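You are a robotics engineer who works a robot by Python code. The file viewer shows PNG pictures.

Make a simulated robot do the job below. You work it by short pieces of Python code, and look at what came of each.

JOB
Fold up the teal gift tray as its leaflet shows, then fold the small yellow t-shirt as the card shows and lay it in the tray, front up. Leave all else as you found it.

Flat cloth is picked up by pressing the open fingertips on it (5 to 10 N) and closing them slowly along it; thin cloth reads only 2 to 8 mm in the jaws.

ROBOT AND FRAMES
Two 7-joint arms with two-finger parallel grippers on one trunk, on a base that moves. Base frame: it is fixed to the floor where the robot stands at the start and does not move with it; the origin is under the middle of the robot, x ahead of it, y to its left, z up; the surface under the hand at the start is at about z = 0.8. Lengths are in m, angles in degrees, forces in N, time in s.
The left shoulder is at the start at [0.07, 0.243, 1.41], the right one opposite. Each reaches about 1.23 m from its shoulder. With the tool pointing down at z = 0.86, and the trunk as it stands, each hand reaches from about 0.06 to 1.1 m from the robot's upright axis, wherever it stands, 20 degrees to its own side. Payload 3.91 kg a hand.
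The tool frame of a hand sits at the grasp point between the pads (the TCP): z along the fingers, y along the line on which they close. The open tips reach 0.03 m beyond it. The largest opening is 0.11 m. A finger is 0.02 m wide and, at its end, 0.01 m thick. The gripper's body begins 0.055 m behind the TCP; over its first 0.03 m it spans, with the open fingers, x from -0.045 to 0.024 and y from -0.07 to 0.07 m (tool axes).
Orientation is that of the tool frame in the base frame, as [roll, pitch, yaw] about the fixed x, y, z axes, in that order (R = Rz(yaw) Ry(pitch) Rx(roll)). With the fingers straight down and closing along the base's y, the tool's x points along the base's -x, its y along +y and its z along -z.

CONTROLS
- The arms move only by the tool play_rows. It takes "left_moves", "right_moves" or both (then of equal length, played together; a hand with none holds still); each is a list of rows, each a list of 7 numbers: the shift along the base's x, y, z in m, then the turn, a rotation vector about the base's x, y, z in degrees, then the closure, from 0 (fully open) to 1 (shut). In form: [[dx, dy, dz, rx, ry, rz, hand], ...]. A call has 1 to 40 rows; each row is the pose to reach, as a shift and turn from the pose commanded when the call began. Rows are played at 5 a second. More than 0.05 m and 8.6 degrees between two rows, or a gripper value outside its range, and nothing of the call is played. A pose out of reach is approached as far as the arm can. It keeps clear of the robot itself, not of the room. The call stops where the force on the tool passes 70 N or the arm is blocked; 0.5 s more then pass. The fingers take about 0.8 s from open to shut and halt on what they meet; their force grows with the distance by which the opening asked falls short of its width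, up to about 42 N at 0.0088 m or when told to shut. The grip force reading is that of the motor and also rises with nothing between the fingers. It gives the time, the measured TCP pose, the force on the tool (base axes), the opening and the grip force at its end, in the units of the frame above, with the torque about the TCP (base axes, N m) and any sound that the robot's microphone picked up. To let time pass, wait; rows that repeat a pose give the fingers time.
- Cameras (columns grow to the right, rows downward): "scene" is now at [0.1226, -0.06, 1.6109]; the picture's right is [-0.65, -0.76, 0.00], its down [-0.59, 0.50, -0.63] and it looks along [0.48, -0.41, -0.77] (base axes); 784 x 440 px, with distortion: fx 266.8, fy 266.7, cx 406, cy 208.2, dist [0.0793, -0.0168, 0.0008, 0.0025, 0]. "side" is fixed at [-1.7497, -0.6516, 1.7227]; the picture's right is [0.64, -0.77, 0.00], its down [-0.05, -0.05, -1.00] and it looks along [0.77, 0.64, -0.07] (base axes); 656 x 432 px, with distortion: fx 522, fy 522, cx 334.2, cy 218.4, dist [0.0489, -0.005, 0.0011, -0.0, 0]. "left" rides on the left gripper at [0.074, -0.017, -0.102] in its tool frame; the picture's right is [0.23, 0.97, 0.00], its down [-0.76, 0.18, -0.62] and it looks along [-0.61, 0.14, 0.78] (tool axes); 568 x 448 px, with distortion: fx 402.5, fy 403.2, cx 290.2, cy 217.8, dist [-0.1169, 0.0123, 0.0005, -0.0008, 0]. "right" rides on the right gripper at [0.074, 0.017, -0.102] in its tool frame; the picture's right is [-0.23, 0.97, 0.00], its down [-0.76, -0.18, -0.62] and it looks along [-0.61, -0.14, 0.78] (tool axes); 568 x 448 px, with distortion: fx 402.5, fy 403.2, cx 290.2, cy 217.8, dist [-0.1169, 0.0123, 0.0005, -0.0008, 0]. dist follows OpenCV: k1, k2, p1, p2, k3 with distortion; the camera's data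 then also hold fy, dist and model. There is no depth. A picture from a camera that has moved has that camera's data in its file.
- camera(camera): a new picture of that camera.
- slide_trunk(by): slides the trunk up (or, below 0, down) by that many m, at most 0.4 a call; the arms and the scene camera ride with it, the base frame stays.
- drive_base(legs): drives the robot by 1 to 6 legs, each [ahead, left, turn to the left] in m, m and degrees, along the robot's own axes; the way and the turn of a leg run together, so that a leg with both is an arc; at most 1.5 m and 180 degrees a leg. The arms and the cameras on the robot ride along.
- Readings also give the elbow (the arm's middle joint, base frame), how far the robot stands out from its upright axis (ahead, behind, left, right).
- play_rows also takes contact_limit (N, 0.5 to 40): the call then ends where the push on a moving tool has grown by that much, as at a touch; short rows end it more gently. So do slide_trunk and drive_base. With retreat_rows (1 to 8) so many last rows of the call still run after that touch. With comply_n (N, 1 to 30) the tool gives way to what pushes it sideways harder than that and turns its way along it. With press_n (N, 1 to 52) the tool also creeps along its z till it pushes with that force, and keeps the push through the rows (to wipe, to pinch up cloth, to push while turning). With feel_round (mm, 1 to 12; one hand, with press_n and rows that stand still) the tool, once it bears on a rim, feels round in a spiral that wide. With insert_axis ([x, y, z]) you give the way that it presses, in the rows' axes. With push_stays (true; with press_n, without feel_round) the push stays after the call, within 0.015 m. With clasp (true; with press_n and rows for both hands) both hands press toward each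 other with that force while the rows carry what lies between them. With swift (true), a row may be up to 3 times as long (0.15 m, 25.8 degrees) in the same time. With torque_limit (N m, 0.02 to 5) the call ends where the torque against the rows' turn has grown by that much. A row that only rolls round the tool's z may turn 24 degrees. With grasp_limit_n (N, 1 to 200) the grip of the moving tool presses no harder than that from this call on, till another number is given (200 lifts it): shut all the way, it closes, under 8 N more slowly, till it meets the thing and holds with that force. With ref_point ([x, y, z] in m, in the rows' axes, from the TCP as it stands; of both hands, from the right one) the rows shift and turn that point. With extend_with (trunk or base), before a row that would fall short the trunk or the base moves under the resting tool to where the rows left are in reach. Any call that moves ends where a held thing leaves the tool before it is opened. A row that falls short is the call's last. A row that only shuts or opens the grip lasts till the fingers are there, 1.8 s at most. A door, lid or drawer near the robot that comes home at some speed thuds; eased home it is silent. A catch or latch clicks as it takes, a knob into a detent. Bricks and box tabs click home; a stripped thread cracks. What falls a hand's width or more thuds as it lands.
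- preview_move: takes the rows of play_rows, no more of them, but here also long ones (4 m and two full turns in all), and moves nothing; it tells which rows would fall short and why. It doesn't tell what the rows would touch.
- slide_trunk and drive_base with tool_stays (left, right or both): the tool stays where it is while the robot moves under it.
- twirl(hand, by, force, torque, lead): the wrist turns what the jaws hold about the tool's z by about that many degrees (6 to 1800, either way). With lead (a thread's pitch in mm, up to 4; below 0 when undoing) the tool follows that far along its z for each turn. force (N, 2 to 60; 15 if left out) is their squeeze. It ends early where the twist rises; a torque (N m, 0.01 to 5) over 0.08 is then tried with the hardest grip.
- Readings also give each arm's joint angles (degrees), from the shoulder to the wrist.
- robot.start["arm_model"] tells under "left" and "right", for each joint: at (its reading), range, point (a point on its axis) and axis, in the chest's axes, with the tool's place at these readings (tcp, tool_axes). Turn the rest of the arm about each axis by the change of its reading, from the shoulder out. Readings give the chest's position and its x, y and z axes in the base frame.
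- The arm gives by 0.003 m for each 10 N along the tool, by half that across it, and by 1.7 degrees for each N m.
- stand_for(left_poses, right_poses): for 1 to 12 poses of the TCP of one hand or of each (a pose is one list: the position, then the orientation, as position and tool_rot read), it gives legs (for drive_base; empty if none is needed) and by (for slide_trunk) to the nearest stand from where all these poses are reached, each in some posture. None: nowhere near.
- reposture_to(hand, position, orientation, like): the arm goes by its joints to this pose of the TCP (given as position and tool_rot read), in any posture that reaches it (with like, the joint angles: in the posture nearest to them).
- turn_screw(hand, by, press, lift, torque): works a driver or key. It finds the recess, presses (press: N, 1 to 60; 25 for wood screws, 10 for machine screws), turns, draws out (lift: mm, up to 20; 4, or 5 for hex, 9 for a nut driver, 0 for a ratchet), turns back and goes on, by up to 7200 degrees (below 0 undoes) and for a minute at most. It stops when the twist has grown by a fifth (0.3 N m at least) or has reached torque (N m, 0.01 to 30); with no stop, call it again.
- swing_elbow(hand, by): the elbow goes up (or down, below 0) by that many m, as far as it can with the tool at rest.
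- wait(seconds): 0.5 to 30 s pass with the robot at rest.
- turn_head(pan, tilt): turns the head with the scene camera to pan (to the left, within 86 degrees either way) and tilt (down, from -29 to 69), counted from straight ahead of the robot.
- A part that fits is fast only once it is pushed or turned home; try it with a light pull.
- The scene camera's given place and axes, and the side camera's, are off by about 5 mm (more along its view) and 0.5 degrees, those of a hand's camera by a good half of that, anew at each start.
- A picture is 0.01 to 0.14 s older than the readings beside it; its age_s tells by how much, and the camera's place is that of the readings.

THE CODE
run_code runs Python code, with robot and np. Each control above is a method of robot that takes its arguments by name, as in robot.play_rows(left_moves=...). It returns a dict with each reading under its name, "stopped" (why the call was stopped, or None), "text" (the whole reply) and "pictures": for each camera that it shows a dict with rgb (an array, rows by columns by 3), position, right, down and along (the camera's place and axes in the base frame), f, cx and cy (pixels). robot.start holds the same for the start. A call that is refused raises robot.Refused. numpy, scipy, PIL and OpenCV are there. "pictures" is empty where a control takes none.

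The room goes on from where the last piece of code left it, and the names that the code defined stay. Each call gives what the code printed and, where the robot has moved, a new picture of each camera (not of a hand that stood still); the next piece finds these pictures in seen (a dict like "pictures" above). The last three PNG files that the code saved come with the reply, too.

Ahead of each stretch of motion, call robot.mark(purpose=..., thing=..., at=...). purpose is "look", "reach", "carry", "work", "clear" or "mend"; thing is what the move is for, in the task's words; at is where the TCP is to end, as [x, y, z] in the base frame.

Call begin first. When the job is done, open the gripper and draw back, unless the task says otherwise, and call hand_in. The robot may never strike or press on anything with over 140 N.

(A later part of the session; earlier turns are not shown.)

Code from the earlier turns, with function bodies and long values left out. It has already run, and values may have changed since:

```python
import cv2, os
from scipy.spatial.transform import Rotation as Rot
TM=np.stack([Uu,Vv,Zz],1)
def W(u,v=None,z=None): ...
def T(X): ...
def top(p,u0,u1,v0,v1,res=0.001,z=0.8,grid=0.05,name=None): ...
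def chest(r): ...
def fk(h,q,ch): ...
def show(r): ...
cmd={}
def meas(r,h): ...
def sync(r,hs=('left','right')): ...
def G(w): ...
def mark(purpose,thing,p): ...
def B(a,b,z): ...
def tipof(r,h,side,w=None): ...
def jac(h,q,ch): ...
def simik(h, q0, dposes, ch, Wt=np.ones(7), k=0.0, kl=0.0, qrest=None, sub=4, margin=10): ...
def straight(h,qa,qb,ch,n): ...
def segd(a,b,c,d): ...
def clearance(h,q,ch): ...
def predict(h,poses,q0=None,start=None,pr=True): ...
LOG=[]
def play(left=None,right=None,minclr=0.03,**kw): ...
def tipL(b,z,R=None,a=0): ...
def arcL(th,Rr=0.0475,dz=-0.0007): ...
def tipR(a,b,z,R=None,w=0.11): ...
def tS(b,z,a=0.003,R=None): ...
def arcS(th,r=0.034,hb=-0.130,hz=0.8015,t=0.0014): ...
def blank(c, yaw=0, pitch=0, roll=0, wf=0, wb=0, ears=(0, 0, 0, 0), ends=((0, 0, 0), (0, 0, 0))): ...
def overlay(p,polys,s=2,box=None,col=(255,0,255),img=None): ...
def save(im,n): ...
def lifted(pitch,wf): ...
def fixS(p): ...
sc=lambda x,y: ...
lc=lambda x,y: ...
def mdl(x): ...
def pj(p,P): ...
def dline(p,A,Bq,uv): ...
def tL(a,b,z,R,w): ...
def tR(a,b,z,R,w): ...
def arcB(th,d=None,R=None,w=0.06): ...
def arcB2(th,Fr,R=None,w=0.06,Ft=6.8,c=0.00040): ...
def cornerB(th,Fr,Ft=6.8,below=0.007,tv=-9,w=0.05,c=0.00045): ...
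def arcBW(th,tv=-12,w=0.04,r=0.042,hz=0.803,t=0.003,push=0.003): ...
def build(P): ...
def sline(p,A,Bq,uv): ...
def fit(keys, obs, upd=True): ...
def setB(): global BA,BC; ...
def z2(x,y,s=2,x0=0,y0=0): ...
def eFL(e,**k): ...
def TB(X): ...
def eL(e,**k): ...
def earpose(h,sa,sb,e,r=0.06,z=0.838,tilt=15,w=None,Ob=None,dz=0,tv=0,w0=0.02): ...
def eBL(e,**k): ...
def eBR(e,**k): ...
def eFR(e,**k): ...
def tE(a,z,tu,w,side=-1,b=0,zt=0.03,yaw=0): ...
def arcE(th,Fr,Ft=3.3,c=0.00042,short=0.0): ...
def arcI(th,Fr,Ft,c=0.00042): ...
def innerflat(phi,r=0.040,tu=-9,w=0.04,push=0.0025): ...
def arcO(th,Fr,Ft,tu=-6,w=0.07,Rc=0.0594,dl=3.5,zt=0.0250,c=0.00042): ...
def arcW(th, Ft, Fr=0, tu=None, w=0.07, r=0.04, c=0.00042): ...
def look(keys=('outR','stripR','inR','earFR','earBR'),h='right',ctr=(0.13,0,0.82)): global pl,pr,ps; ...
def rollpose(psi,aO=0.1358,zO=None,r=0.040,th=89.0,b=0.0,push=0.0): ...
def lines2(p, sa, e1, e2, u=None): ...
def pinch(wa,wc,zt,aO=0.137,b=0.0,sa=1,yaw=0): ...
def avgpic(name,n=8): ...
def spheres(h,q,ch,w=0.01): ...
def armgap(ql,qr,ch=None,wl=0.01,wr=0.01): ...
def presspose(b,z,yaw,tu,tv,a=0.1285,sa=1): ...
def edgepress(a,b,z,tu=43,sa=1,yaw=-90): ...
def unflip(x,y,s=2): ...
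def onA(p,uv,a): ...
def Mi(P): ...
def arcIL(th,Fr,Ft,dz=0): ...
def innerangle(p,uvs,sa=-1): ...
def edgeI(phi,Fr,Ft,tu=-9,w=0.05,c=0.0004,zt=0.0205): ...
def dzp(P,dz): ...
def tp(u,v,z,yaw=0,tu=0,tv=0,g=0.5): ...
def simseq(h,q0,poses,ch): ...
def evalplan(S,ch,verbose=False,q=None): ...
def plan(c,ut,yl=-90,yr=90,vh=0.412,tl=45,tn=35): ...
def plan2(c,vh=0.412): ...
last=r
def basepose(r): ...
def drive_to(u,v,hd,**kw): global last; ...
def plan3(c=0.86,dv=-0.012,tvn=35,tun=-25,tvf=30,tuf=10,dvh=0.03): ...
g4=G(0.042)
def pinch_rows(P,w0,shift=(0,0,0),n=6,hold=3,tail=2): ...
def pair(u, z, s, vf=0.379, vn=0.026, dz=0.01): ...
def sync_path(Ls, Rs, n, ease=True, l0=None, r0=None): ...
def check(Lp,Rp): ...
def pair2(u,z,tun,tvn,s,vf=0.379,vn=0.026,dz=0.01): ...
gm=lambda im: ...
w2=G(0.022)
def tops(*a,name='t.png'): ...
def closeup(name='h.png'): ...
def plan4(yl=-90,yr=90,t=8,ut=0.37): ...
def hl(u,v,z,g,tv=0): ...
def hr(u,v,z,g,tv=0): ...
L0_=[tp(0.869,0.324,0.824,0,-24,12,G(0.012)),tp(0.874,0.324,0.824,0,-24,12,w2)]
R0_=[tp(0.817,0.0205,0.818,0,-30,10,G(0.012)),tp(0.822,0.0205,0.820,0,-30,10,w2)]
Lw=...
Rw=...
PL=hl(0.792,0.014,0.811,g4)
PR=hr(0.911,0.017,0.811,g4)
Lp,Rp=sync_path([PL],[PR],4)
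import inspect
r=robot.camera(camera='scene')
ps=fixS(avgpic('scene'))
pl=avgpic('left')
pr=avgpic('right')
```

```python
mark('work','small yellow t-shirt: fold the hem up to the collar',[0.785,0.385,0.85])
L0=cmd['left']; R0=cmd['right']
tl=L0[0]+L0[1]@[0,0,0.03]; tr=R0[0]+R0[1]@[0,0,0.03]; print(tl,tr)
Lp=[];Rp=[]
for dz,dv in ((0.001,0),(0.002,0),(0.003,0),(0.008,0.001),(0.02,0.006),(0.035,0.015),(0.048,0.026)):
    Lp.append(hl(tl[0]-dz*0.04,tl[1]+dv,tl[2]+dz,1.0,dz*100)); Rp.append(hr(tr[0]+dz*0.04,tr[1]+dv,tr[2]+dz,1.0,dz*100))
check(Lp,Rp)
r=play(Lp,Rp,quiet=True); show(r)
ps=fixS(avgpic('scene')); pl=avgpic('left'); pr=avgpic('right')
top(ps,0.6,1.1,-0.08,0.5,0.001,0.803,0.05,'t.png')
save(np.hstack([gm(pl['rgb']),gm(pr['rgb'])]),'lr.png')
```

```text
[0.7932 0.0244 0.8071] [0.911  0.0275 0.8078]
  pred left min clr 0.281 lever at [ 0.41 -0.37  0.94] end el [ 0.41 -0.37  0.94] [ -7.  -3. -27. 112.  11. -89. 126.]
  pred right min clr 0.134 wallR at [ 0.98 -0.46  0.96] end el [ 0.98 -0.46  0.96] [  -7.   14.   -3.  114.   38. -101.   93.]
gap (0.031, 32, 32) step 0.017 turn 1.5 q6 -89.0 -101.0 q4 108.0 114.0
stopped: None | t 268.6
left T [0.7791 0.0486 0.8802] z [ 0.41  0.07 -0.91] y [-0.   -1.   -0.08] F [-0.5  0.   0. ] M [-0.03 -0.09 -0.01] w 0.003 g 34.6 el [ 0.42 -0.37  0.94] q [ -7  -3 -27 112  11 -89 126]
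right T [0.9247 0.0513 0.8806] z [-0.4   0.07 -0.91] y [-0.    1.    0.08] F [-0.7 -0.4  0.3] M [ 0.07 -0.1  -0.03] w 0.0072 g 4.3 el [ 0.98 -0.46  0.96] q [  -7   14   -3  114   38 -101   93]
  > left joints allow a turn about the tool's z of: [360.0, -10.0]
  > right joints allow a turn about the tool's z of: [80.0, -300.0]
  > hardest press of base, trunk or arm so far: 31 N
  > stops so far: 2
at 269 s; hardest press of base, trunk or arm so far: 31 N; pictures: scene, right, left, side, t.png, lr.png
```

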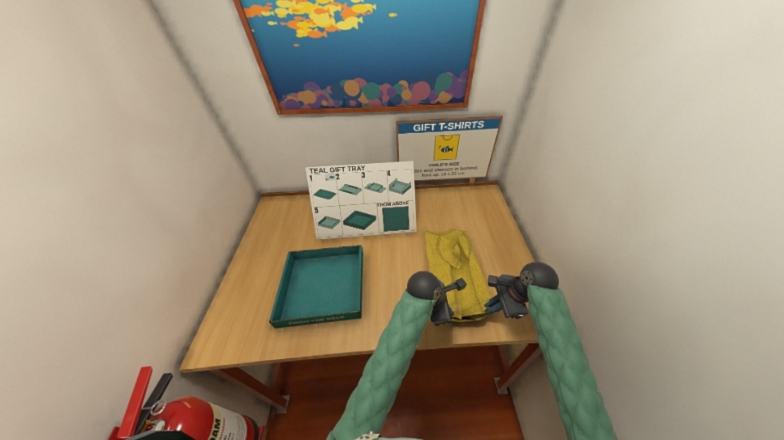

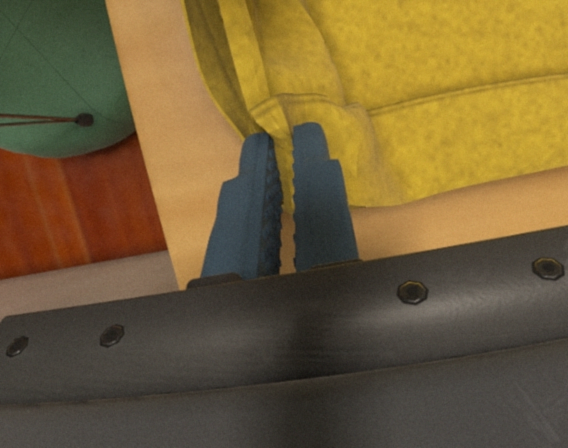

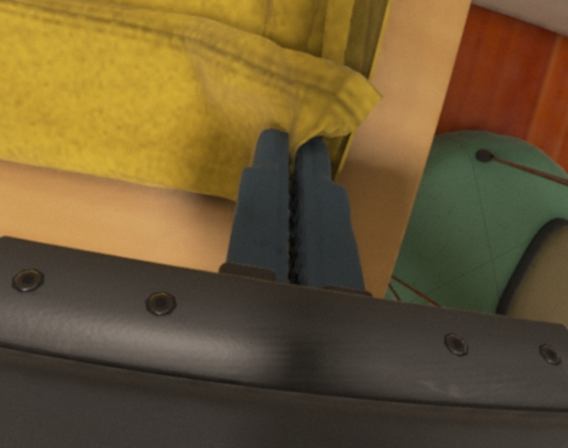

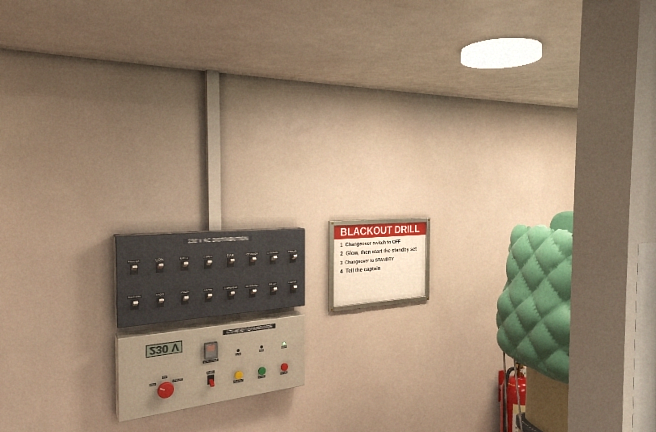

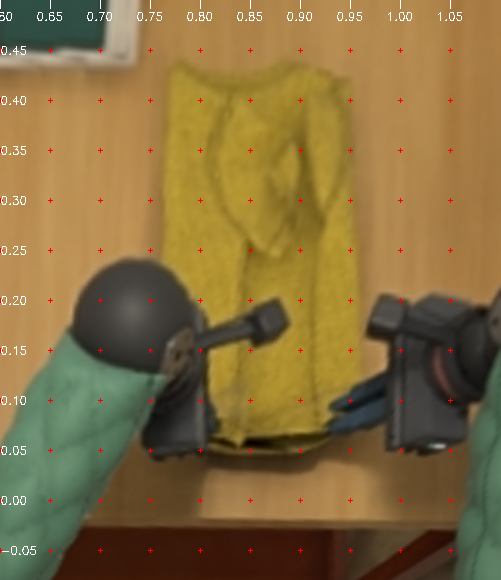

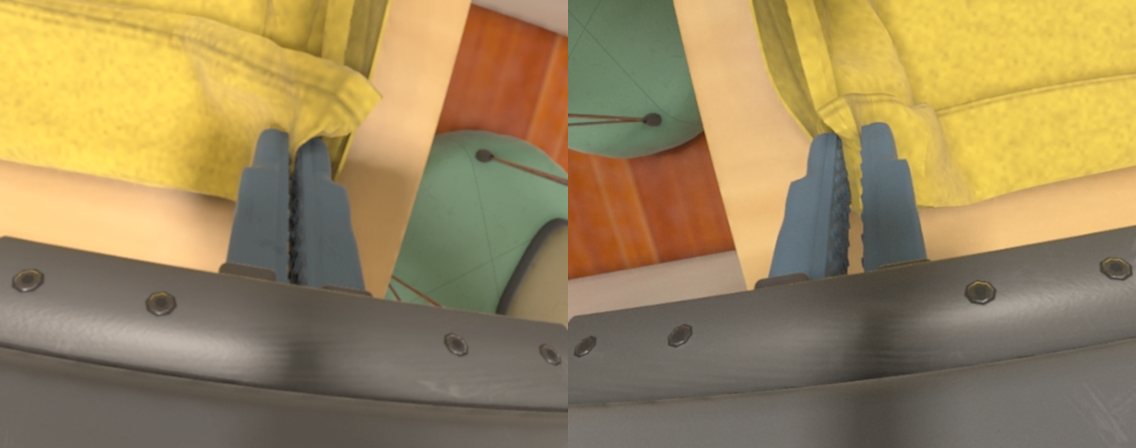

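```python
for e in LOG[-14:]:
    print([round(x[2],3) for x in (e[2] or [])][-8:],[round(x[2],3) for x in (e[3] or [])][-8:],e[4])
print(r['text'])
closeup()
```

```text
[np.float64(0.58), np.float64(0.59), np.float64(0.6), np.float64(0.61), np.float64(0.618), np.float64(0.618), np.float64(0.618), np.float64(0.618)] [np.float64(0.576), np.float64(0.585), np.float64(0.593), np.float64(0.602), np.float64(0.61), np.float64(0.618), np.float64(0.618), np.float64(0.618)] None
[np.float64(0.618), np.float64(0.618), np.float64(0.618)] [np.float64(0.618), np.float64(0.618), np.float64(0.618)] None
[0.682, 0.745, 0.809, 0.873, 0.936, 1.0, 1.0, 1.0] [0.682, 0.745, 0.809, 0.873, 0.936, 1.0, 1.0, 1.0] None
[np.float64(1.0), np.float64(1.0), np.float64(1.0), np.float64(1.0), np.float64(1.0), np.float64(1.0), np.float64(1.0), 1.0] [np.float64(1.0), np.float64(1.0), np.float64(1.0), np.float64(1.0), np.float64(1.0), np.float64(1.0), np.float64(1.0), 1.0] None
[np.float64(1.0), np.float64(1.0), np.float64(1.0), np.float64(1.0), np.float64(1.0), np.float64(1.0), np.float64(1.0), 1.0] [np.float64(1.0), np.float64(1.0), np.float64(1.0), np.float64(1.0), np.float64(1.0), np.float64(1.0), np.float64(1.0), 1.0] None
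[np.float64(1.0), np.float64(1.0), np.float64(1.0), np.float64(1.0), np.float64(1.0), np.float64(1.0), np.float64(1.0), 1.0] [np.float64(1.0), np.float64(1.0), np.float64(1.0), np.float64(1.0), np.float64(1.0), np.float64(1.0), np.float64(1.0), 1.0] None
[np.float64(0.672), np.float64(0.655), np.float64(0.638), np.float64(0.624), np.float64(0.618), np.float64(0.618), np.float64(0.618), 0.618] [np.float64(0.672), np.float64(0.655), np.float64(0.638), np.float64(0.624), np.float64(0.618), np.float64(0.618), np.float64(0.618), 0.618] None
[np.float64(0.618), np.float64(0.618), np.float64(0.618)] [np.float64(0.618), np.float64(0.618), np.float64(0.618)] None
[0.682, 0.745, 0.809, 0.873, 0.936, 1.0, 1.0, 1.0] [0.682, 0.745, 0.809, 0.873, 0.936, 1.0, 1.0, 1.0] None
[np.float64(1.0), np.float64(1.0), np.float64(1.0), np.float64(1.0), np.float64(1.0), np.float64(1.0), np.float64(1.0), 1.0] [np.float64(1.0), np.float64(1.0), np.float64(1.0), np.float64(1.0), np.float64(1.0), np.float64(1.0), np.float64(1.0), 1.0] None
[np.float64(0.618), np.float64(0.618), np.float64(0.618), np.float64(0.618), np.float64(0.618), np.float64(0.618), np.float64(0.618), 0.618] [np.float64(0.618), np.float64(0.618), np.float64(0.618), np.float64(0.618), np.float64(0.618), np.float64(0.618), np.float64(0.618), 0.618] None
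[np.float64(0.618), np.float64(0.618), np.float64(0.618), 0.618] [np.float64(0.618), np.float64(0.618), np.float64(0.618), 0.618] None
[0.682, 0.745, 0.809, 0.873, 0.936, 1.0, 1.0, 1.0] [0.682, 0.745, 0.809, 0.873, 0.936, 1.0, 1.0, 1.0] None
[1.0, 1.0, 1.0, 1.0, 1.0, 1.0, 1.0] [1.0, 1.0, 1.0, 1.0, 1.0, 1.0, 1.0] None
clock: 268.6
left_position: [0.4009, -0.5798, 0.8802]
left_tool_rot: [-174.9, -24.0, -113.7]
left_wrist_force: [0.2, 0.5, 0.0]
left_wrist_torque: [-0.07, 0.06, -0.01]
left_width: 0.003
left_grip_force: 34.6
left_joint angles: [-7.1, -3.0, -26.9, 112.3, 11.1, -89.3, 125.8]
left_elbow: [0.143, -0.092, 0.943]
right_position: [0.3498, -0.7161, 0.8806]
right_tool_rot: [175.1, -23.6, 70.4]
right_wrist_force: [-0.1, 0.8, 0.3]
right_wrist_torque: [-0.12, -0.03, -0.03]
right_width: 0.0072
right_grip_force: 4.3
right_joint angles: [-6.7, 13.5, -3.0, 114.0, 37.6, -100.8, 93.4]
right_elbow: [-0.142, -0.58, 0.9551]
left joints allow a turn about the tool's z of: [360.0, -10.0]
right joints allow a turn about the tool's z of: [80.0, -300.0]
trunk travel left (down, up): [-0.927, 0.013]
robot x, y, heading: [0.0105, -0.2433, -31.3]
stands out: [0.6, 0.27, 0.31, 0.44]
chest position: [0.0137, -0.2483, 1.4816]
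chest axes: [[0.8549, -0.5189, -0.0044], [0.5189, 0.8549, 0.0019], [0.0028, -0.0039, 1.0]]
head pan, tilt: [5.1, 44.9]
hardest press of base, trunk or arm so far: 31 N
stops so far: 2
at 269 s; hardest press of base, trunk or arm so far: 31 N; pictures: h.png
```

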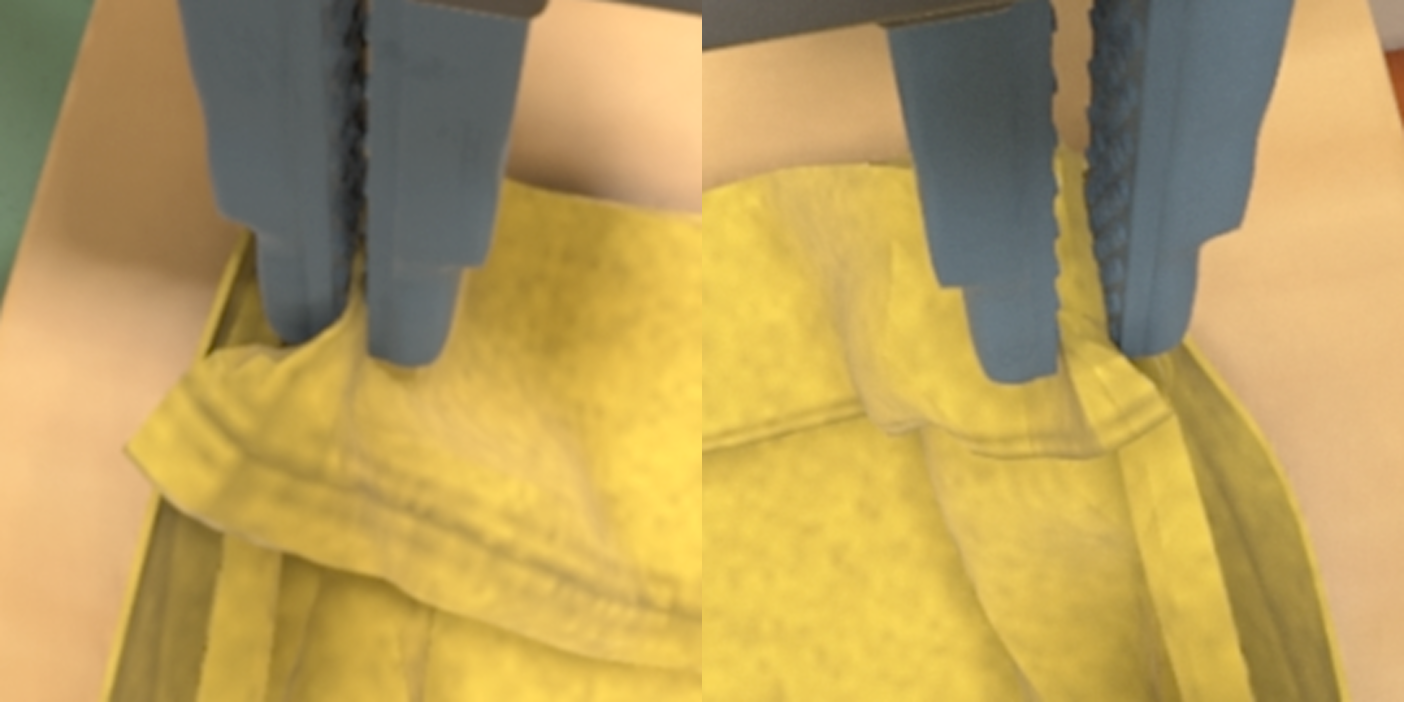

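```python
def leafclr(P):
    p,R,_=P; pts=[]
    for z in (-0.055,-0.085,-0.12):
        for x in np.linspace(-0.045,0.024,5):
            for y in (-0.07,0,0.07): pts.append(p+R@[x,y,z])
    pts=np.array(pts); e=np.array([0,np.sin(np.radians(28)),np.cos(np.radians(28))]); o=np.array([0,0.43,0.8])
    s=np.clip((pts-o)@e,0,0.31); u=np.clip(pts[:,0],0.31,0.733)
    q=o+s[:,None]*e; q[:,0]=u
    return np.linalg.norm(pts-q,axis=1).min()
print('leaflet clearance at old landing',leafclr(hl(0.785,0.385,0.825,1,-10)),leafclr(hl(0.785,0.42,0.81,1,0)),'new',leafclr(hl(0.785,0.36,0.82,1,-10)))
Lw=[hl(0.790,0.028,0.885,1,12),hl(0.789,0.012,0.925,1,18),hl(0.789,0.035,0.958,1,18),hl(0.789,0.10,0.968,1,15)]
Rw=[hr(0.914,0.030,0.885,1,12),hr(0.915,0.014,0.925,1,18),hr(0.915,0.037,0.958,1,18),hr(0.915,0.102,0.968,1,15)]
Lp,Rp=sync_path(Lw,Rw,14)
check(Lp,Rp); play(Lp,Rp,preview=True,quiet=True)
```

```text
leaflet clearance at old landing 0.0032350816164695784 0.0009655128894073133 new 0.022961413624013337
  pred left min clr 0.278 ext at [ 0.44 -0.33  0.94] end el [ 0.44 -0.33  0.94] [ -2.  -4. -28. 120.   7. -94. 125.]
  pred right min clr 0.134 wallR at [ 0.99 -0.41  0.96] end el [ 0.99 -0.41  0.96] [  -1.   14.   -2.  121.   40. -103.   95.]
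gap (0.034, 32, 32) step 0.023 turn 2.6 q6 -94.0 -103.0 q4 113.0 128.0
every row is in reach
at 269 s; hardest press of base, trunk or arm so far: 31 N; pictures: scene, side
```

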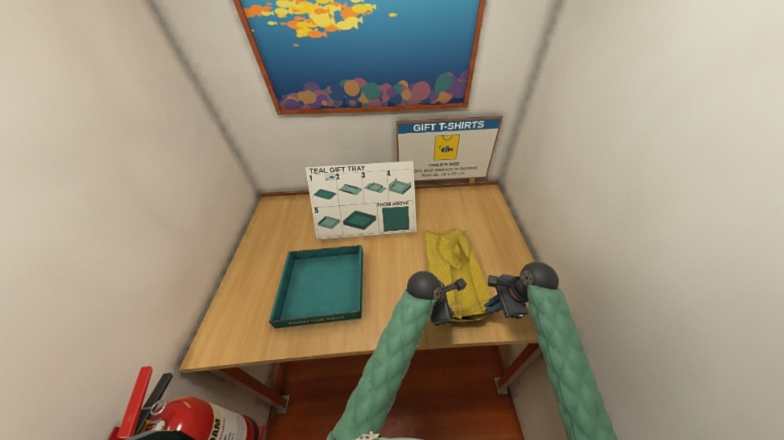

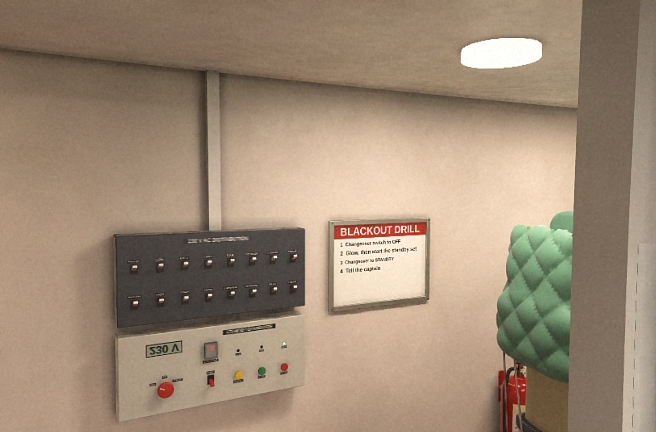

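```python
Lw=[hl(0.790,0.020,0.882,1,12),hl(0.789,-0.004,0.922,1,18),hl(0.789,0.022,0.955,1,18),hl(0.789,0.09,0.966,1,15)]
Rw=[hr(0.914,0.022,0.882,1,12),hr(0.915,-0.002,0.922,1,18),hr(0.915,0.024,0.955,1,18),hr(0.915,0.092,0.966,1,15)]
Lp,Rp=sync_path(Lw,Rw,15)
check(Lp,Rp)
mark('work','small yellow t-shirt: fold the hem up to the collar',Lp[-1][0])
r=play(Lp,Rp,quiet=True); show(r)
ps=fixS(avgpic('scene')); pl=avgpic('left'); pr=avgpic('right')
top(ps,0.6,1.1,-0.08,0.5,0.001,0.803,0.05,'t.png')
save(np.hstack([gm(pl['rgb']),gm(pr['rgb'])]),'lr.png')
```

```text
pred left min clr 0.281 ext at [ 0.43 -0.34  0.94] end el [ 0.43 -0.34  0.94] [ -3.  -4. -28. 121.   6. -94. 125.]
  pred right min clr 0.134 wallR at [ 0.99 -0.42  0.96] end el [ 0.99 -0.42  0.96] [  -3.   14.   -1.  122.   40. -102.   95.]
gap (0.034, 32, 32) step 0.021 turn 2.4 q6 -94.0 -102.0 q4 113.0 129.0
stopped: None | t 272.7
left T [0.7769 0.0836 0.9899] z [ 0.41  0.24 -0.88] y [ 0.   -0.97 -0.26] F [-0.2  0.3  0.4] M [-0.09 -0.05 -0.03] w 0.0029 g 34.2 el [ 0.43 -0.33  0.94] q [ -3  -4 -28 121   6 -94 125]
right T [0.9259 0.0859 0.9893] z [-0.4   0.24 -0.89] y [0.   0.97 0.26] F [-1.  -0.5  0.2] M [ 0.09 -0.12 -0.03] w 0.0046 g 41.8 el [ 0.99 -0.42  0.96] q [  -3   14   -1  122   39 -102   95]
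  > left joints allow a turn about the tool's z of: [360.0, -10.0]
  > right joints allow a turn about the tool's z of: [70.0, -300.0]
  > hardest press of base, trunk or arm so far: 31 N
  > stops so far: 2
at 273 s; hardest press of base, trunk or arm so far: 31 N; pictures: scene, right, left, side, t.png, lr.png
```

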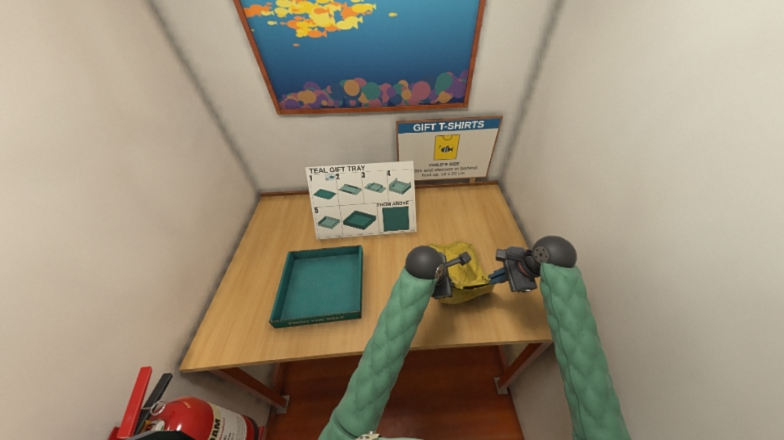

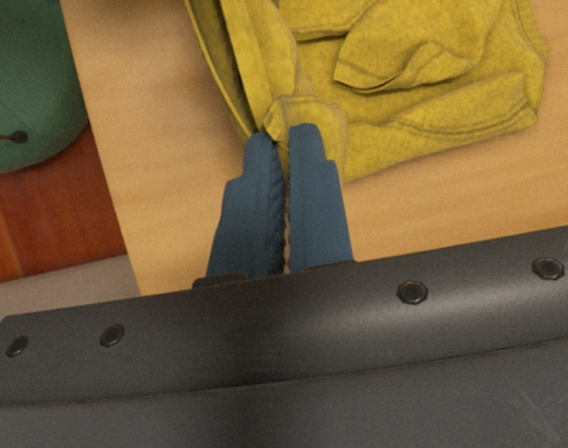

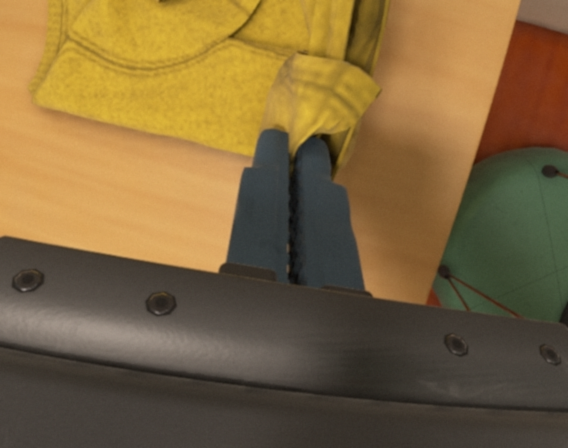

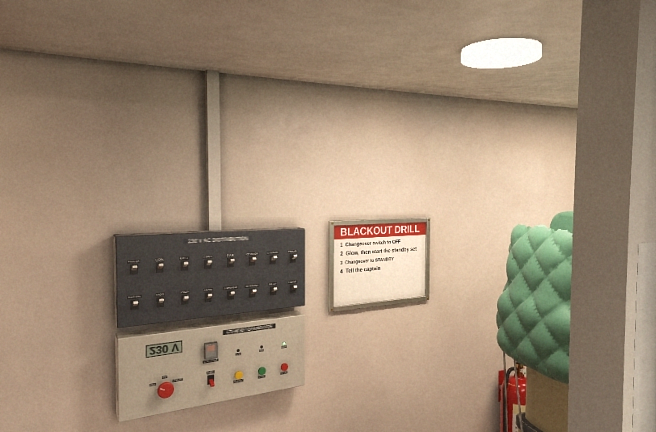

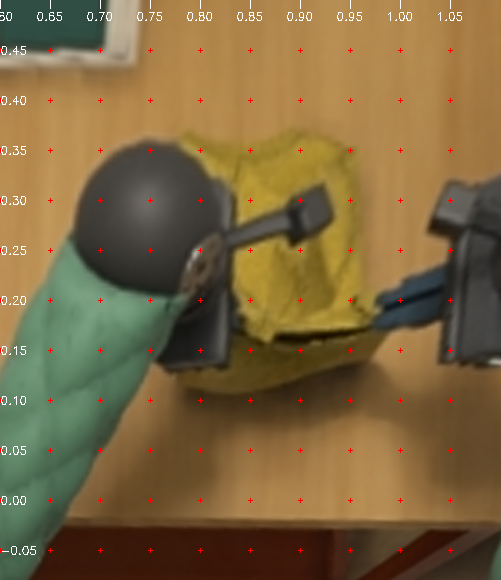

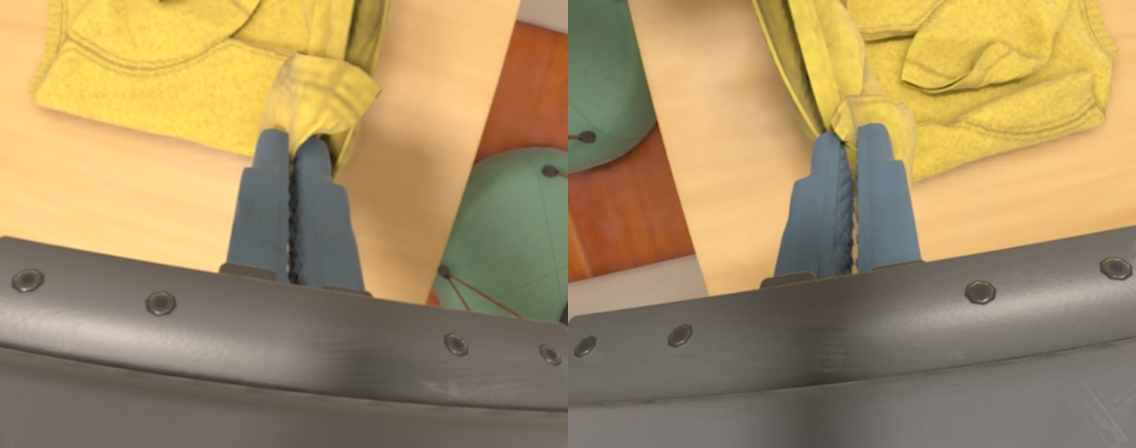

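```python
pl2=dict(pl,rgb=gm(pl['rgb'])); pr2=dict(pr,rgb=gm(pr['rgb']))
tops((pl2,0.70,1.0,0.02,0.42,0.0005,0.804,0.02),(pr2,0.70,1.0,0.02,0.42,0.0005,0.804,0.02))
```

```text
at 273 s; hardest press of base, trunk or arm so far: 31 N; pictures: t.png
```

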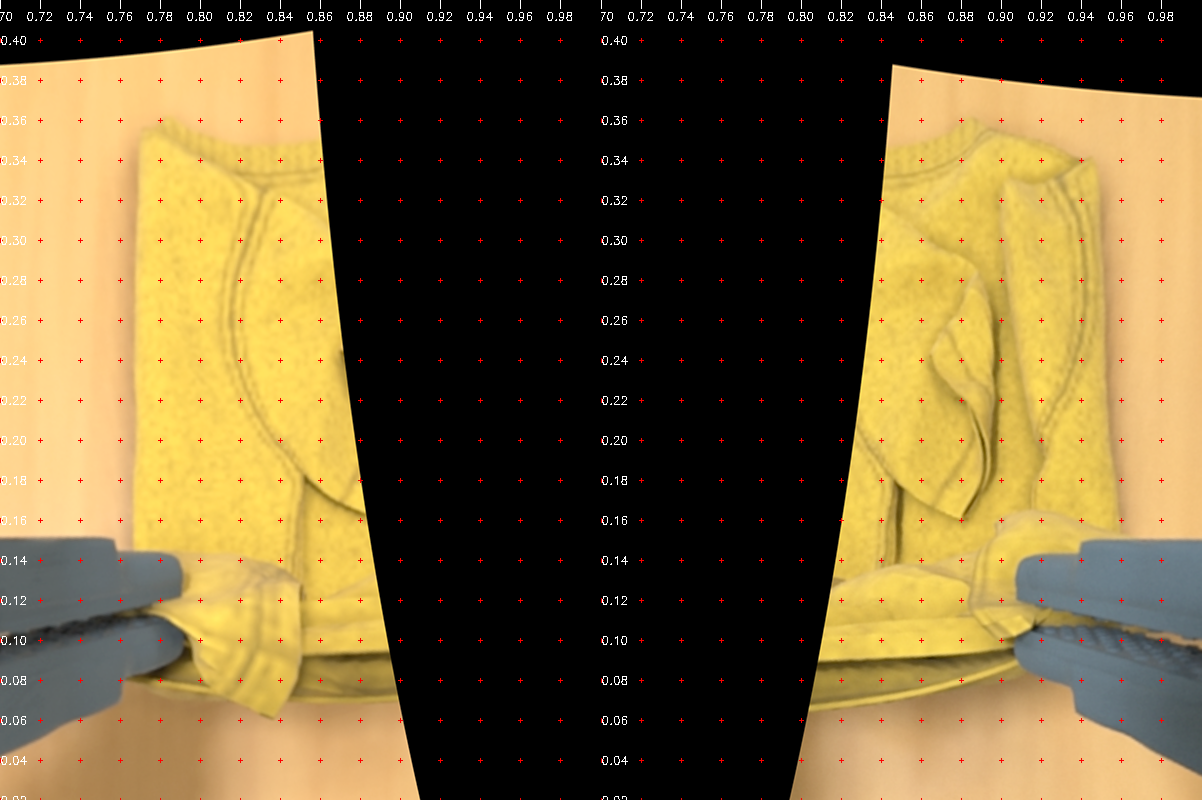

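```python
Lw=[hl(0.792,0.16,0.975,1,8),hl(0.796,0.24,0.950,1,-2),hl(0.799,0.297,0.895,1,-9),hl(0.800,0.328,0.842,1,-12)]
Rw=[hr(0.918,0.161,0.975,1,8),hr(0.922,0.24,0.950,1,-2),hr(0.925,0.295,0.895,1,-9),hr(0.926,0.325,0.842,1,-12)]
Lp,Rp=sync_path(Lw,Rw,17)
check(Lp,Rp); print(min(leafclr(P) for P in Lp))
mark('work','small yellow t-shirt: fold the hem up to the collar',Lp[-1][0])
r=play(Lp,Rp,quiet=True); show(r)
ps=fixS(avgpic('scene')); pl=avgpic('left'); pr=avgpic('right')
top(ps,0.6,1.1,-0.08,0.5,0.001,0.803,0.05,'s.png')
pl2=dict(pl,rgb=gm(pl['rgb'])); pr2=dict(pr,rgb=gm(pr['rgb']))
tops((pl2,0.72,1.0,0.12,0.44,0.0005,0.806,0.02),(pr2,0.72,1.0,0.12,0.44,0.0005,0.806,0.02))
save(np.hstack([gm(pl['rgb']),gm(pr['rgb'])]),'lr.png')
```

```text
pred left min clr 0.279 ext at [ 0.44 -0.33  0.94] end el [ 0.51 -0.1   1.01] [ 24.  -9. -11.  72.  23. -97. 119.]
  pred right min clr 0.059 wallR at [ 1.06 -0.21  1.03] end el [ 1.03 -0.14  1.05] [  31.   15.  -23.   68.   49. -101.  100.]
gap (0.036, 32, 32) step 0.028 turn 3.1 q6 -104.0 -108.0 q4 72.0 121.0
0.0588487264373024
stopped: stopped in row 8 (right hand): the arm was blocked; the commanded pose is now the measured one | t 274.6
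left T [0.782  0.1712 0.999 ] z [ 0.41  0.1  -0.91] y [ 0.   -0.99 -0.11] F [-0.4 -0.1  0.1] M [ 0.02 -0.07  0.02] w 0.0029 g 33.5 el [ 0.47 -0.24  0.96] q [   7   -6  -22  111   14 -102  126]
right T [0.9291 0.1722 0.9976] z [-0.4   0.1  -0.91] y [-0.    0.99  0.11] F [-1.  -0.3  0.1] M [ 0.09 -0.12 -0.02] w 0.0045 g 42.1 el [ 1.09 -0.31  1.  ] q [  12   24  -14  111   50 -102  109]
  > left joints allow a turn about the tool's z of: [360.0, 0.0]
  > right joints allow a turn about the tool's z of: [80.0, -300.0]
  > the right forearm leant on something, up to 31 N
  > hardest press of base, trunk or arm so far: 31 N
  > stops so far: 3
  > stopped in row 8 (right hand): the arm was blocked; the commanded pose is now the measured one
at 275 s; hardest press of base, trunk or arm so far: 31 N; pictures: scene, right, left, side, s.png, t.png, lr.png
```

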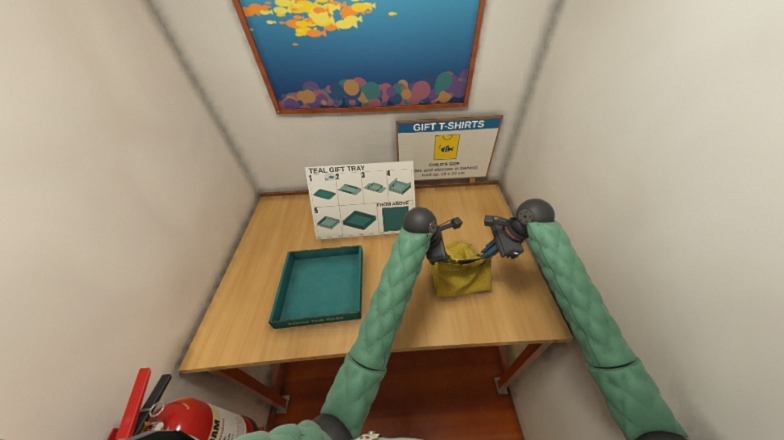

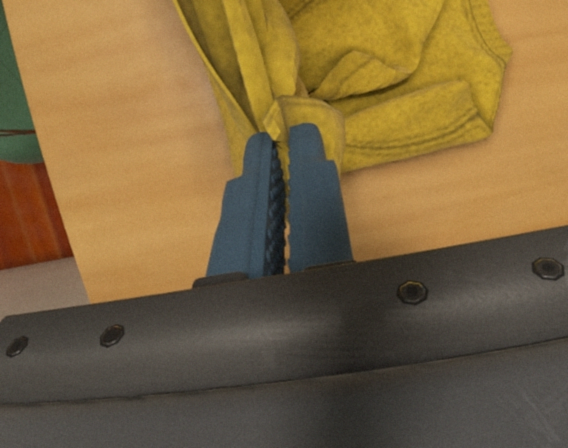

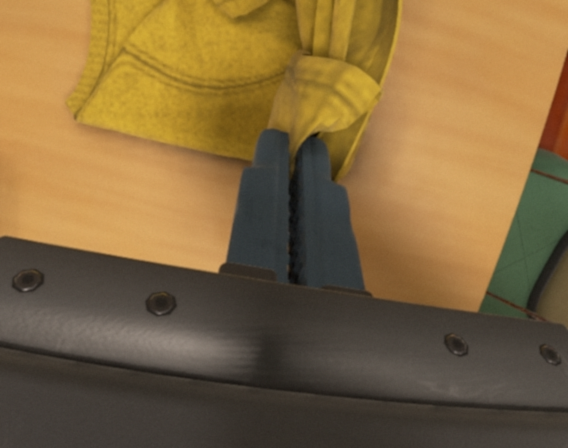

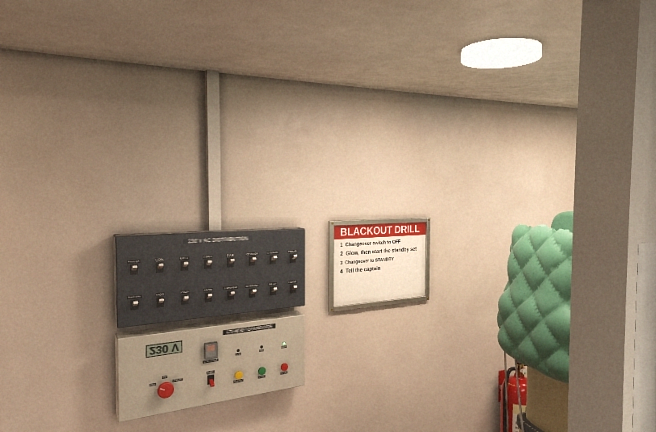

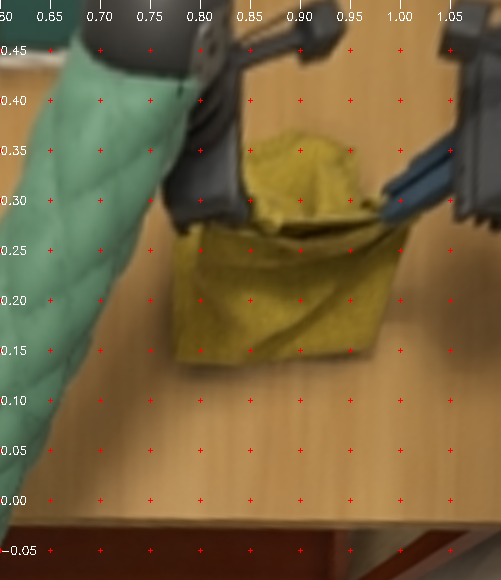

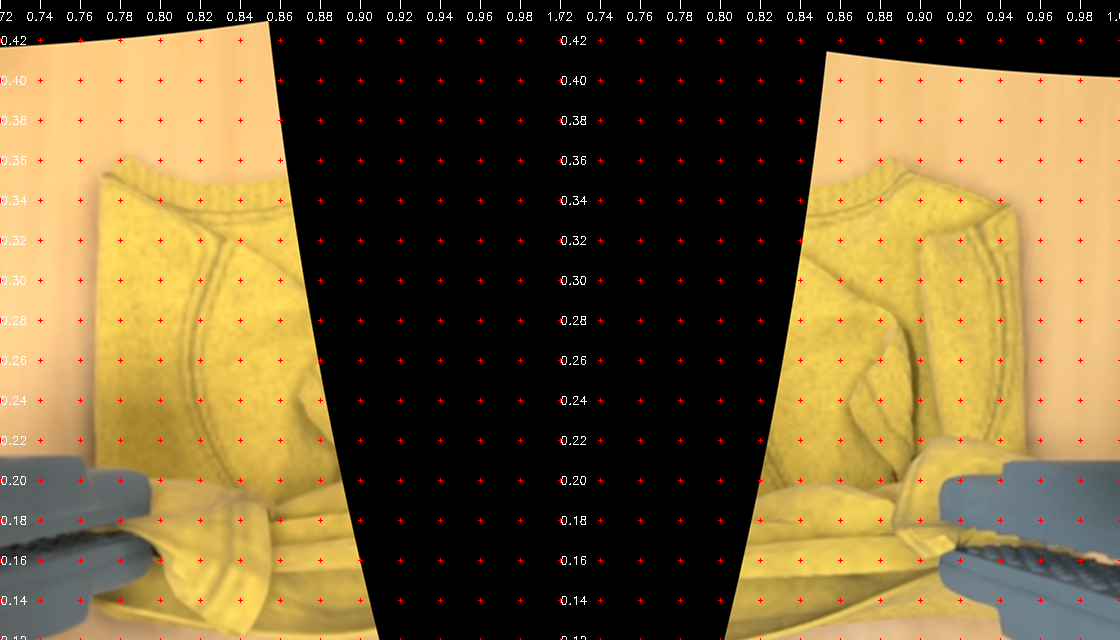

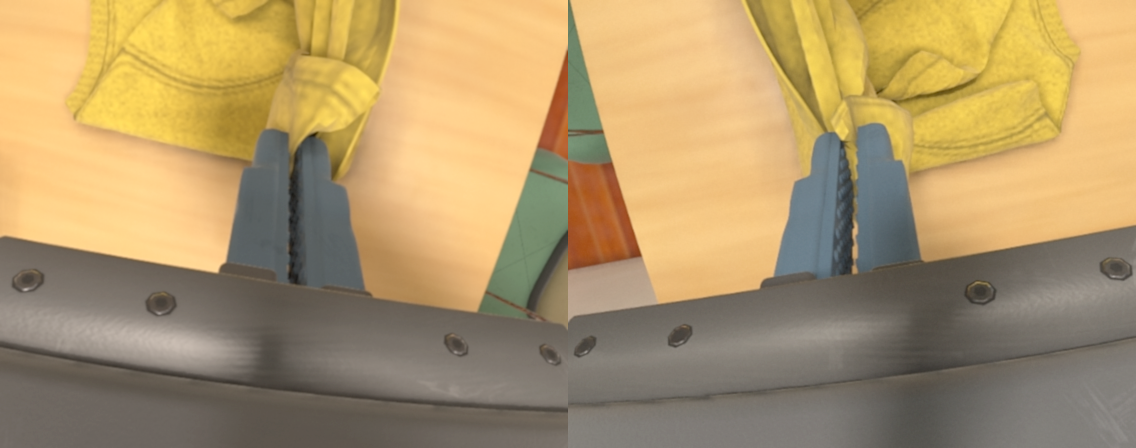

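```python
print(r['text'])
print([ (j['range']) for j in robot.start['arm_model']['right']['joints']] if 'joints' in robot.start['arm_model']['right'] else robot.start['arm_model']['right'])
save(cv2.resize(gm(ps['rgb'])[150:440,450:784],None,fx=3,fy=3,interpolation=cv2.INTER_CUBIC),'s.png')
```

```text
clock: 274.6
left_position: [0.5138, -0.6276, 0.999]
left_tool_rot: [-173.0, -23.8, -114.3]
left_wrist_force: [0.0, 0.4, 0.1]
left_wrist_torque: [-0.07, 0.01, 0.02]
left_width: 0.0029
left_grip_force: 33.5
left_joint angles: [7.4, -6.1, -22.0, 111.3, 14.4, -101.5, 125.8]
left_elbow: [0.247, -0.186, 0.955]
right_position: [0.4606, -0.7648, 0.9976]
right_tool_rot: [173.4, -23.4, 71.2]
right_wrist_force: [0.1, 1.0, 0.1]
right_wrist_torque: [-0.14, -0.04, -0.02]
right_width: 0.0045
right_grip_force: 42.1
right_joint angles: [11.7, 24.1, -14.4, 110.8, 50.3, -101.5, 108.6]
right_elbow: [-0.05, -0.738, 1.002]
left joints allow a turn about the tool's z of: [360.0, 0.0]
right joints allow a turn about the tool's z of: [80.0, -300.0]
the right forearm leant on something, up to 31 N
trunk travel left (down, up): [-0.927, 0.013]
robot x, y, heading: [0.0106, -0.2434, -31.3]
stands out: [0.72, 0.27, 0.31, 0.55]
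chest position: [0.0144, -0.2504, 1.4816]
chest axes: [[0.8549, -0.5188, -0.0054], [0.5188, 0.8549, 0.0029], [0.0031, -0.0053, 1.0]]
head pan, tilt: [5.1, 44.9]
hardest press of base, trunk or arm so far: 31 N
stops so far: 3
stopped in row 8 (right hand): the arm was blocked; the commanded pose is now the measured one
{'at': [5.38, 100.29, -46.09, 123.54, 74.15, -50.61, 34.59], 'range': [[-66.0, 170.0], [-23.0, 147.0], [-147.0, 147.0], [2.0, 144.0], [-164.0, 164.0], [-115.0, 115.0], [-172.0, 172.0]], 'point': [[0.0591, -0.1482, 0.002], [0.0591, -0.2348, 0.0025], [0.0562, -0.3943, 0.0322], [0.0776, -0.7713, 0.078], [0.1957, -0.7353, -0.03], [0.4146, -0.5883, -0.2437], [0.4154, -0.5888, -0.2987]], 'axis': [[0.0, -1.0, 0.0054], [-0.9949, -0.0005, -0.1013], [-0.0181, -0.9829, 0.1831], [0.6476, 0.128, 0.7512], [0.645, 0.433, -0.6297], [0.5673, -0.8234, 0.0149], [0.0136, -0.0088, -0.9999]], 'slides': [False, False, False, False, False, False, False], 'tcp': [0.4172, -0.5899, -0.4337], 'tool_axes': [[-0.9999, 0.0003, -0.0136], [0.0004, 1.0, -0.0087], [0.0136, -0.0088, -0.9999]]}
at 275 s; hardest press of base, trunk or arm so far: 31 N; pictures: s.png
```

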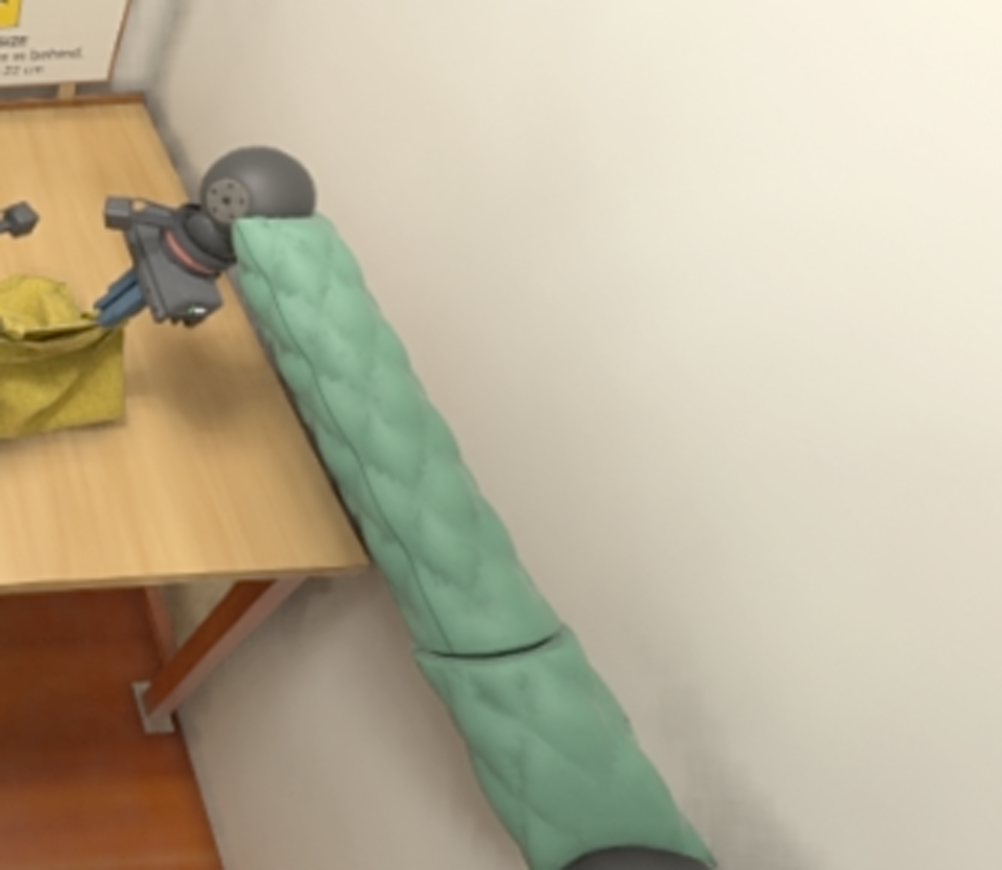

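```python
ch=chest(last)
q0,c0,Lx,Rx,stp,q1=LOG[-1]
def simseg(h,q0,c0,ps_,**k):
    p0,R0,_=c0
    d=[(TM@(np.array(p)-p0),TM@R@R0.T@TM.T) for p,R,g in ps_]
    return simik(h,q0,d,ch,**k)
for m,kl in ((10,4),(13,2),(14,2),(14,4),(15,2),(17,1),(17,2),(20,1),(20,0.5)):
    out=[]
    for e,nn in ((LOG[-2],None),(LOG[-1],7)):
        for h,ps_ in (('left',e[2]),('right',e[3])):
            tr=simseg(h,e[0][h],e[1][h],ps_[:nn],margin=m,kl=kl,sub=2)
            out.append((T(fk(h,tr[-1],ch)[2][3])-T(fk(h,e[5][h],ch)[2][3]))[0].round(3)); out.append((tr[-1][5]-e[5][h][5]).round(1))
    print(m,kl,out)
print('elbow model',T(fk('right',last['right_joint angles'],ch)[2][3]),T(last['right_elbow']),'wrist',T(fk('right',last['right_joint angles'],ch)[2][5]),'shoulder',T(fk('right',last['right_joint angles'],ch)[2][1]))
```

```text
10 4 [np.float64(0.002), np.float64(-0.2), np.float64(0.001), np.float64(-0.1), np.float64(0.017), np.float64(-1.4), np.float64(-0.051), np.float64(-6.1)]
13 2 [np.float64(0.002), np.float64(-0.2), np.float64(0.002), np.float64(-0.1), np.float64(0.016), np.float64(-1.4), np.float64(-0.04), np.float64(-5.0)]
14 2 [np.float64(0.002), np.float64(-0.2), np.float64(0.008), np.float64(0.5), np.float64(0.016), np.float64(-1.4), np.float64(-0.029), np.float64(-4.0)]
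14 4 [np.float64(0.002), np.float64(-0.2), np.float64(0.012), np.float64(0.8), np.float64(0.015), np.float64(-1.3), np.float64(-0.009), np.float64(-1.9)]
15 2 [np.float64(0.002), np.float64(-0.2), np.float64(0.018), np.float64(1.2), np.float64(0.014), np.float64(-1.3), np.float64(-0.02), np.float64(-3.0)]
17 1 [np.float64(0.002), np.float64(-0.2), np.float64(0.028), np.float64(2.0), np.float64(0.011), np.float64(-1.2), np.float64(-0.031), np.float64(-4.2)]
17 2 [np.float64(0.002), np.float64(-0.2), np.float64(0.039), np.float64(3.0), np.float64(0.006), np.float64(-1.0), np.float64(-0.001), np.float64(-1.1)]
20 1 [np.float64(-0.001), np.float64(-0.1), np.float64(0.056), np.float64(4.5), np.float64(-0.01), np.float64(-0.3), np.float64(-0.009), np.float64(-2.0)]
20 0.5 [np.float64(0.001), np.float64(-0.1), np.float64(0.038), np.float64(2.9), np.float64(-0.0), np.float64(-0.7), np.float64(-0.045), np.float64(-5.5)]
elbow model [ 1.0901 -0.3137  1.0041] [ 1.0922 -0.3124  1.002 ] wrist [0.9984 0.1464 1.1786] shoulder [ 0.8565 -0.4131  1.4831]
at 275 s; hardest press of base, trunk or arm so far: 31 N; pictures: none, as the robot has not moved
```

```python
IKP=dict(margin=13.5,kl=8,sub=4)
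src=inspect.getsource(clearance).replace("1.12-E[0]","1.085-E[0]").replace("1.13-Wr[0]","1.11-Wr[0]"); exec(src)
from scipy.optimize import least_squares
def ik_el(h,P,eu,q0,ch=ch,ez=None):
    p,R,_=P; pw=W(p); Rw=TM@R
    def f(q):
        a,B_,pts,_=fk(h,q,ch); E=T(pts[3])
        return np.r_[a-pw,Rot.from_matrix(Rw@B_.T).as_rotvec()*0.3,(E[0]-eu)*0.3 if ez is None else (E[2]-ez)*0.3]
    s=least_squares(f,np.array(q0,float),x_scale=50.); return s.x,T(fk(h,s.x,ch)[2][3]),s.cost
qr=last['right_joint angles']
for (v,z) in ((0.175,0.972),(0.24,0.95),(0.295,0.895),(0.325,0.842),(0.36,0.82),(0.33,0.81),(0.30,0.95),(0.25,1.08)):
    s=''
    for eu in (1.0,1.04):
        for tv in (0,10,20,30):
            q,E,c=ik_el('right',hr(0.922,v,z,1,tv),eu,qr); s+=' %5.0f'%q[5]
        s+='  Ez %.3f |'%E[2]
    print(v,z,s)
```

```text
0.175 0.972   -115  -106   -97   -86  Ez 0.961 |  -111  -103   -93   -83  Ez 0.973 |
0.24 0.95   -111  -102   -93   -83  Ez 0.966 |  -107   -99   -90   -80  Ez 0.978 |
0.295 0.895   -103   -95   -86   -77  Ez 0.973 |  -100   -92   -83   -73  Ez 0.986 |
0.325 0.842    -96   -89   -80   -70  Ez 0.979 |   -93   -85   -76   -67  Ez 0.992 |
0.36 0.82    -92   -85   -76   -67  Ez 0.989 |   -88   -81   -73   -63  Ez 1.003 |
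0.33 0.81    -93   -85   -76   -67  Ez 0.980 |   -89   -81   -73   -63  Ez 0.993 |
0.3 0.95   -108  -100   -92   -82  Ez 0.978 |  -105   -97   -88   -79  Ez 0.990 |
0.25 1.08   -122  -115  -106   -97  Ez 0.980 |  -119  -111  -103   -93  Ez 0.992 |
at 275 s; hardest press of base, trunk or arm so far: 31 N; pictures: none, as the robot has not moved
```

```python
mark('mend','right elbow away from the wall',cmd['right'][0])
r=robot.swing_elbow(hand='right',by=-0.028); last=r; sync(r,['right']); show(r)
for h in ('left','right'): print(h,cmd[h][0]+cmd[h][1]@[0,0,0.03],cmd[h][2])
key=[(0.203,0.972,14.3),(0.230,0.964,20),(0.254,0.948,21),(0.274,0.927,20),(0.290,0.905,17),(0.303,0.884,14),(0.314,0.866,11),(0.322,0.852,8),(0.327,0.843,6)]
n=len(key)
Lp=[hl(0.795+0.005*(i+1)/n,v,z,1,tv) for i,(v,z,tv) in enumerate(key)]
Rp=[hr(0.918+0.008*(i+1)/n,v-0.003*(i+1)/n,z,1,tv) for i,(v,z,tv) in enumerate(key)]
trl,trr=check(Lp,Rp)
print([ (T(fk('right',q,ch)[2][3])[0].round(3),q[5].round()) for q in trr]); print(min(leafclr(P) for P in Lp))
```

```text
stopped: None | t 276.2
left T [0.7818 0.1727 0.9973] z [ 0.41  0.1  -0.91] y [ 0.   -0.99 -0.11] F [-0.3  0.4  0.3] M [-0.04 -0.04 -0.02] w 0.0029 g 34.3 el [ 0.47 -0.24  0.96] q [   8   -6  -22  111   14 -101  126]
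right T [0.9292 0.174  0.9961] z [-0.4   0.09 -0.91] y [-0.    0.99  0.1 ] F [-1.  -0.6  0.1] M [ 0.14 -0.13 -0.04] w 0.0045 g 42.2 el [ 1.03 -0.31  0.98] q [  10   16   -8  110   44 -108  102]
  > hardest press of base, trunk or arm so far: 31 N
  > stops so far: 3
left [0.7942 0.1743 0.9718] 1
right [0.9172 0.1768 0.9687] 1
  pred left min clr 0.254 ext at [ 0.44 -0.21  0.96] end el [ 0.47 -0.14  0.98] [ 19.  -5. -18.  82.  20. -84. 118.]
  pred right min clr 0.035 wallR at [ 1.05 -0.32  0.99] end el [ 1.02 -0.2   1.01] [ 22.  14. -15.  80.  42. -91.  93.]
gap (0.037, 32, 32) step 0.029 turn 8.3 q6 -94.0 -98.0 q4 82.0 111.0
[(np.float64(1.05), np.float64(-98.0)), (np.float64(1.045), np.float64(-91.0)), (np.float64(1.04), np.float64(-89.0)), (np.float64(1.035), np.float64(-87.0)), (np.float64(1.031), np.float64(-88.0)), (np.float64(1.027), np.float64(-89.0)), (np.float64(1.024), np.float64(-89.0)), (np.float64(1.021), np.float64(-90.0)), (np.float64(1.019), np.float64(-91.0))]
0.08628534982537488
at 276 s; hardest press of base, trunk or arm so far: 31 N; pictures: scene, side
```

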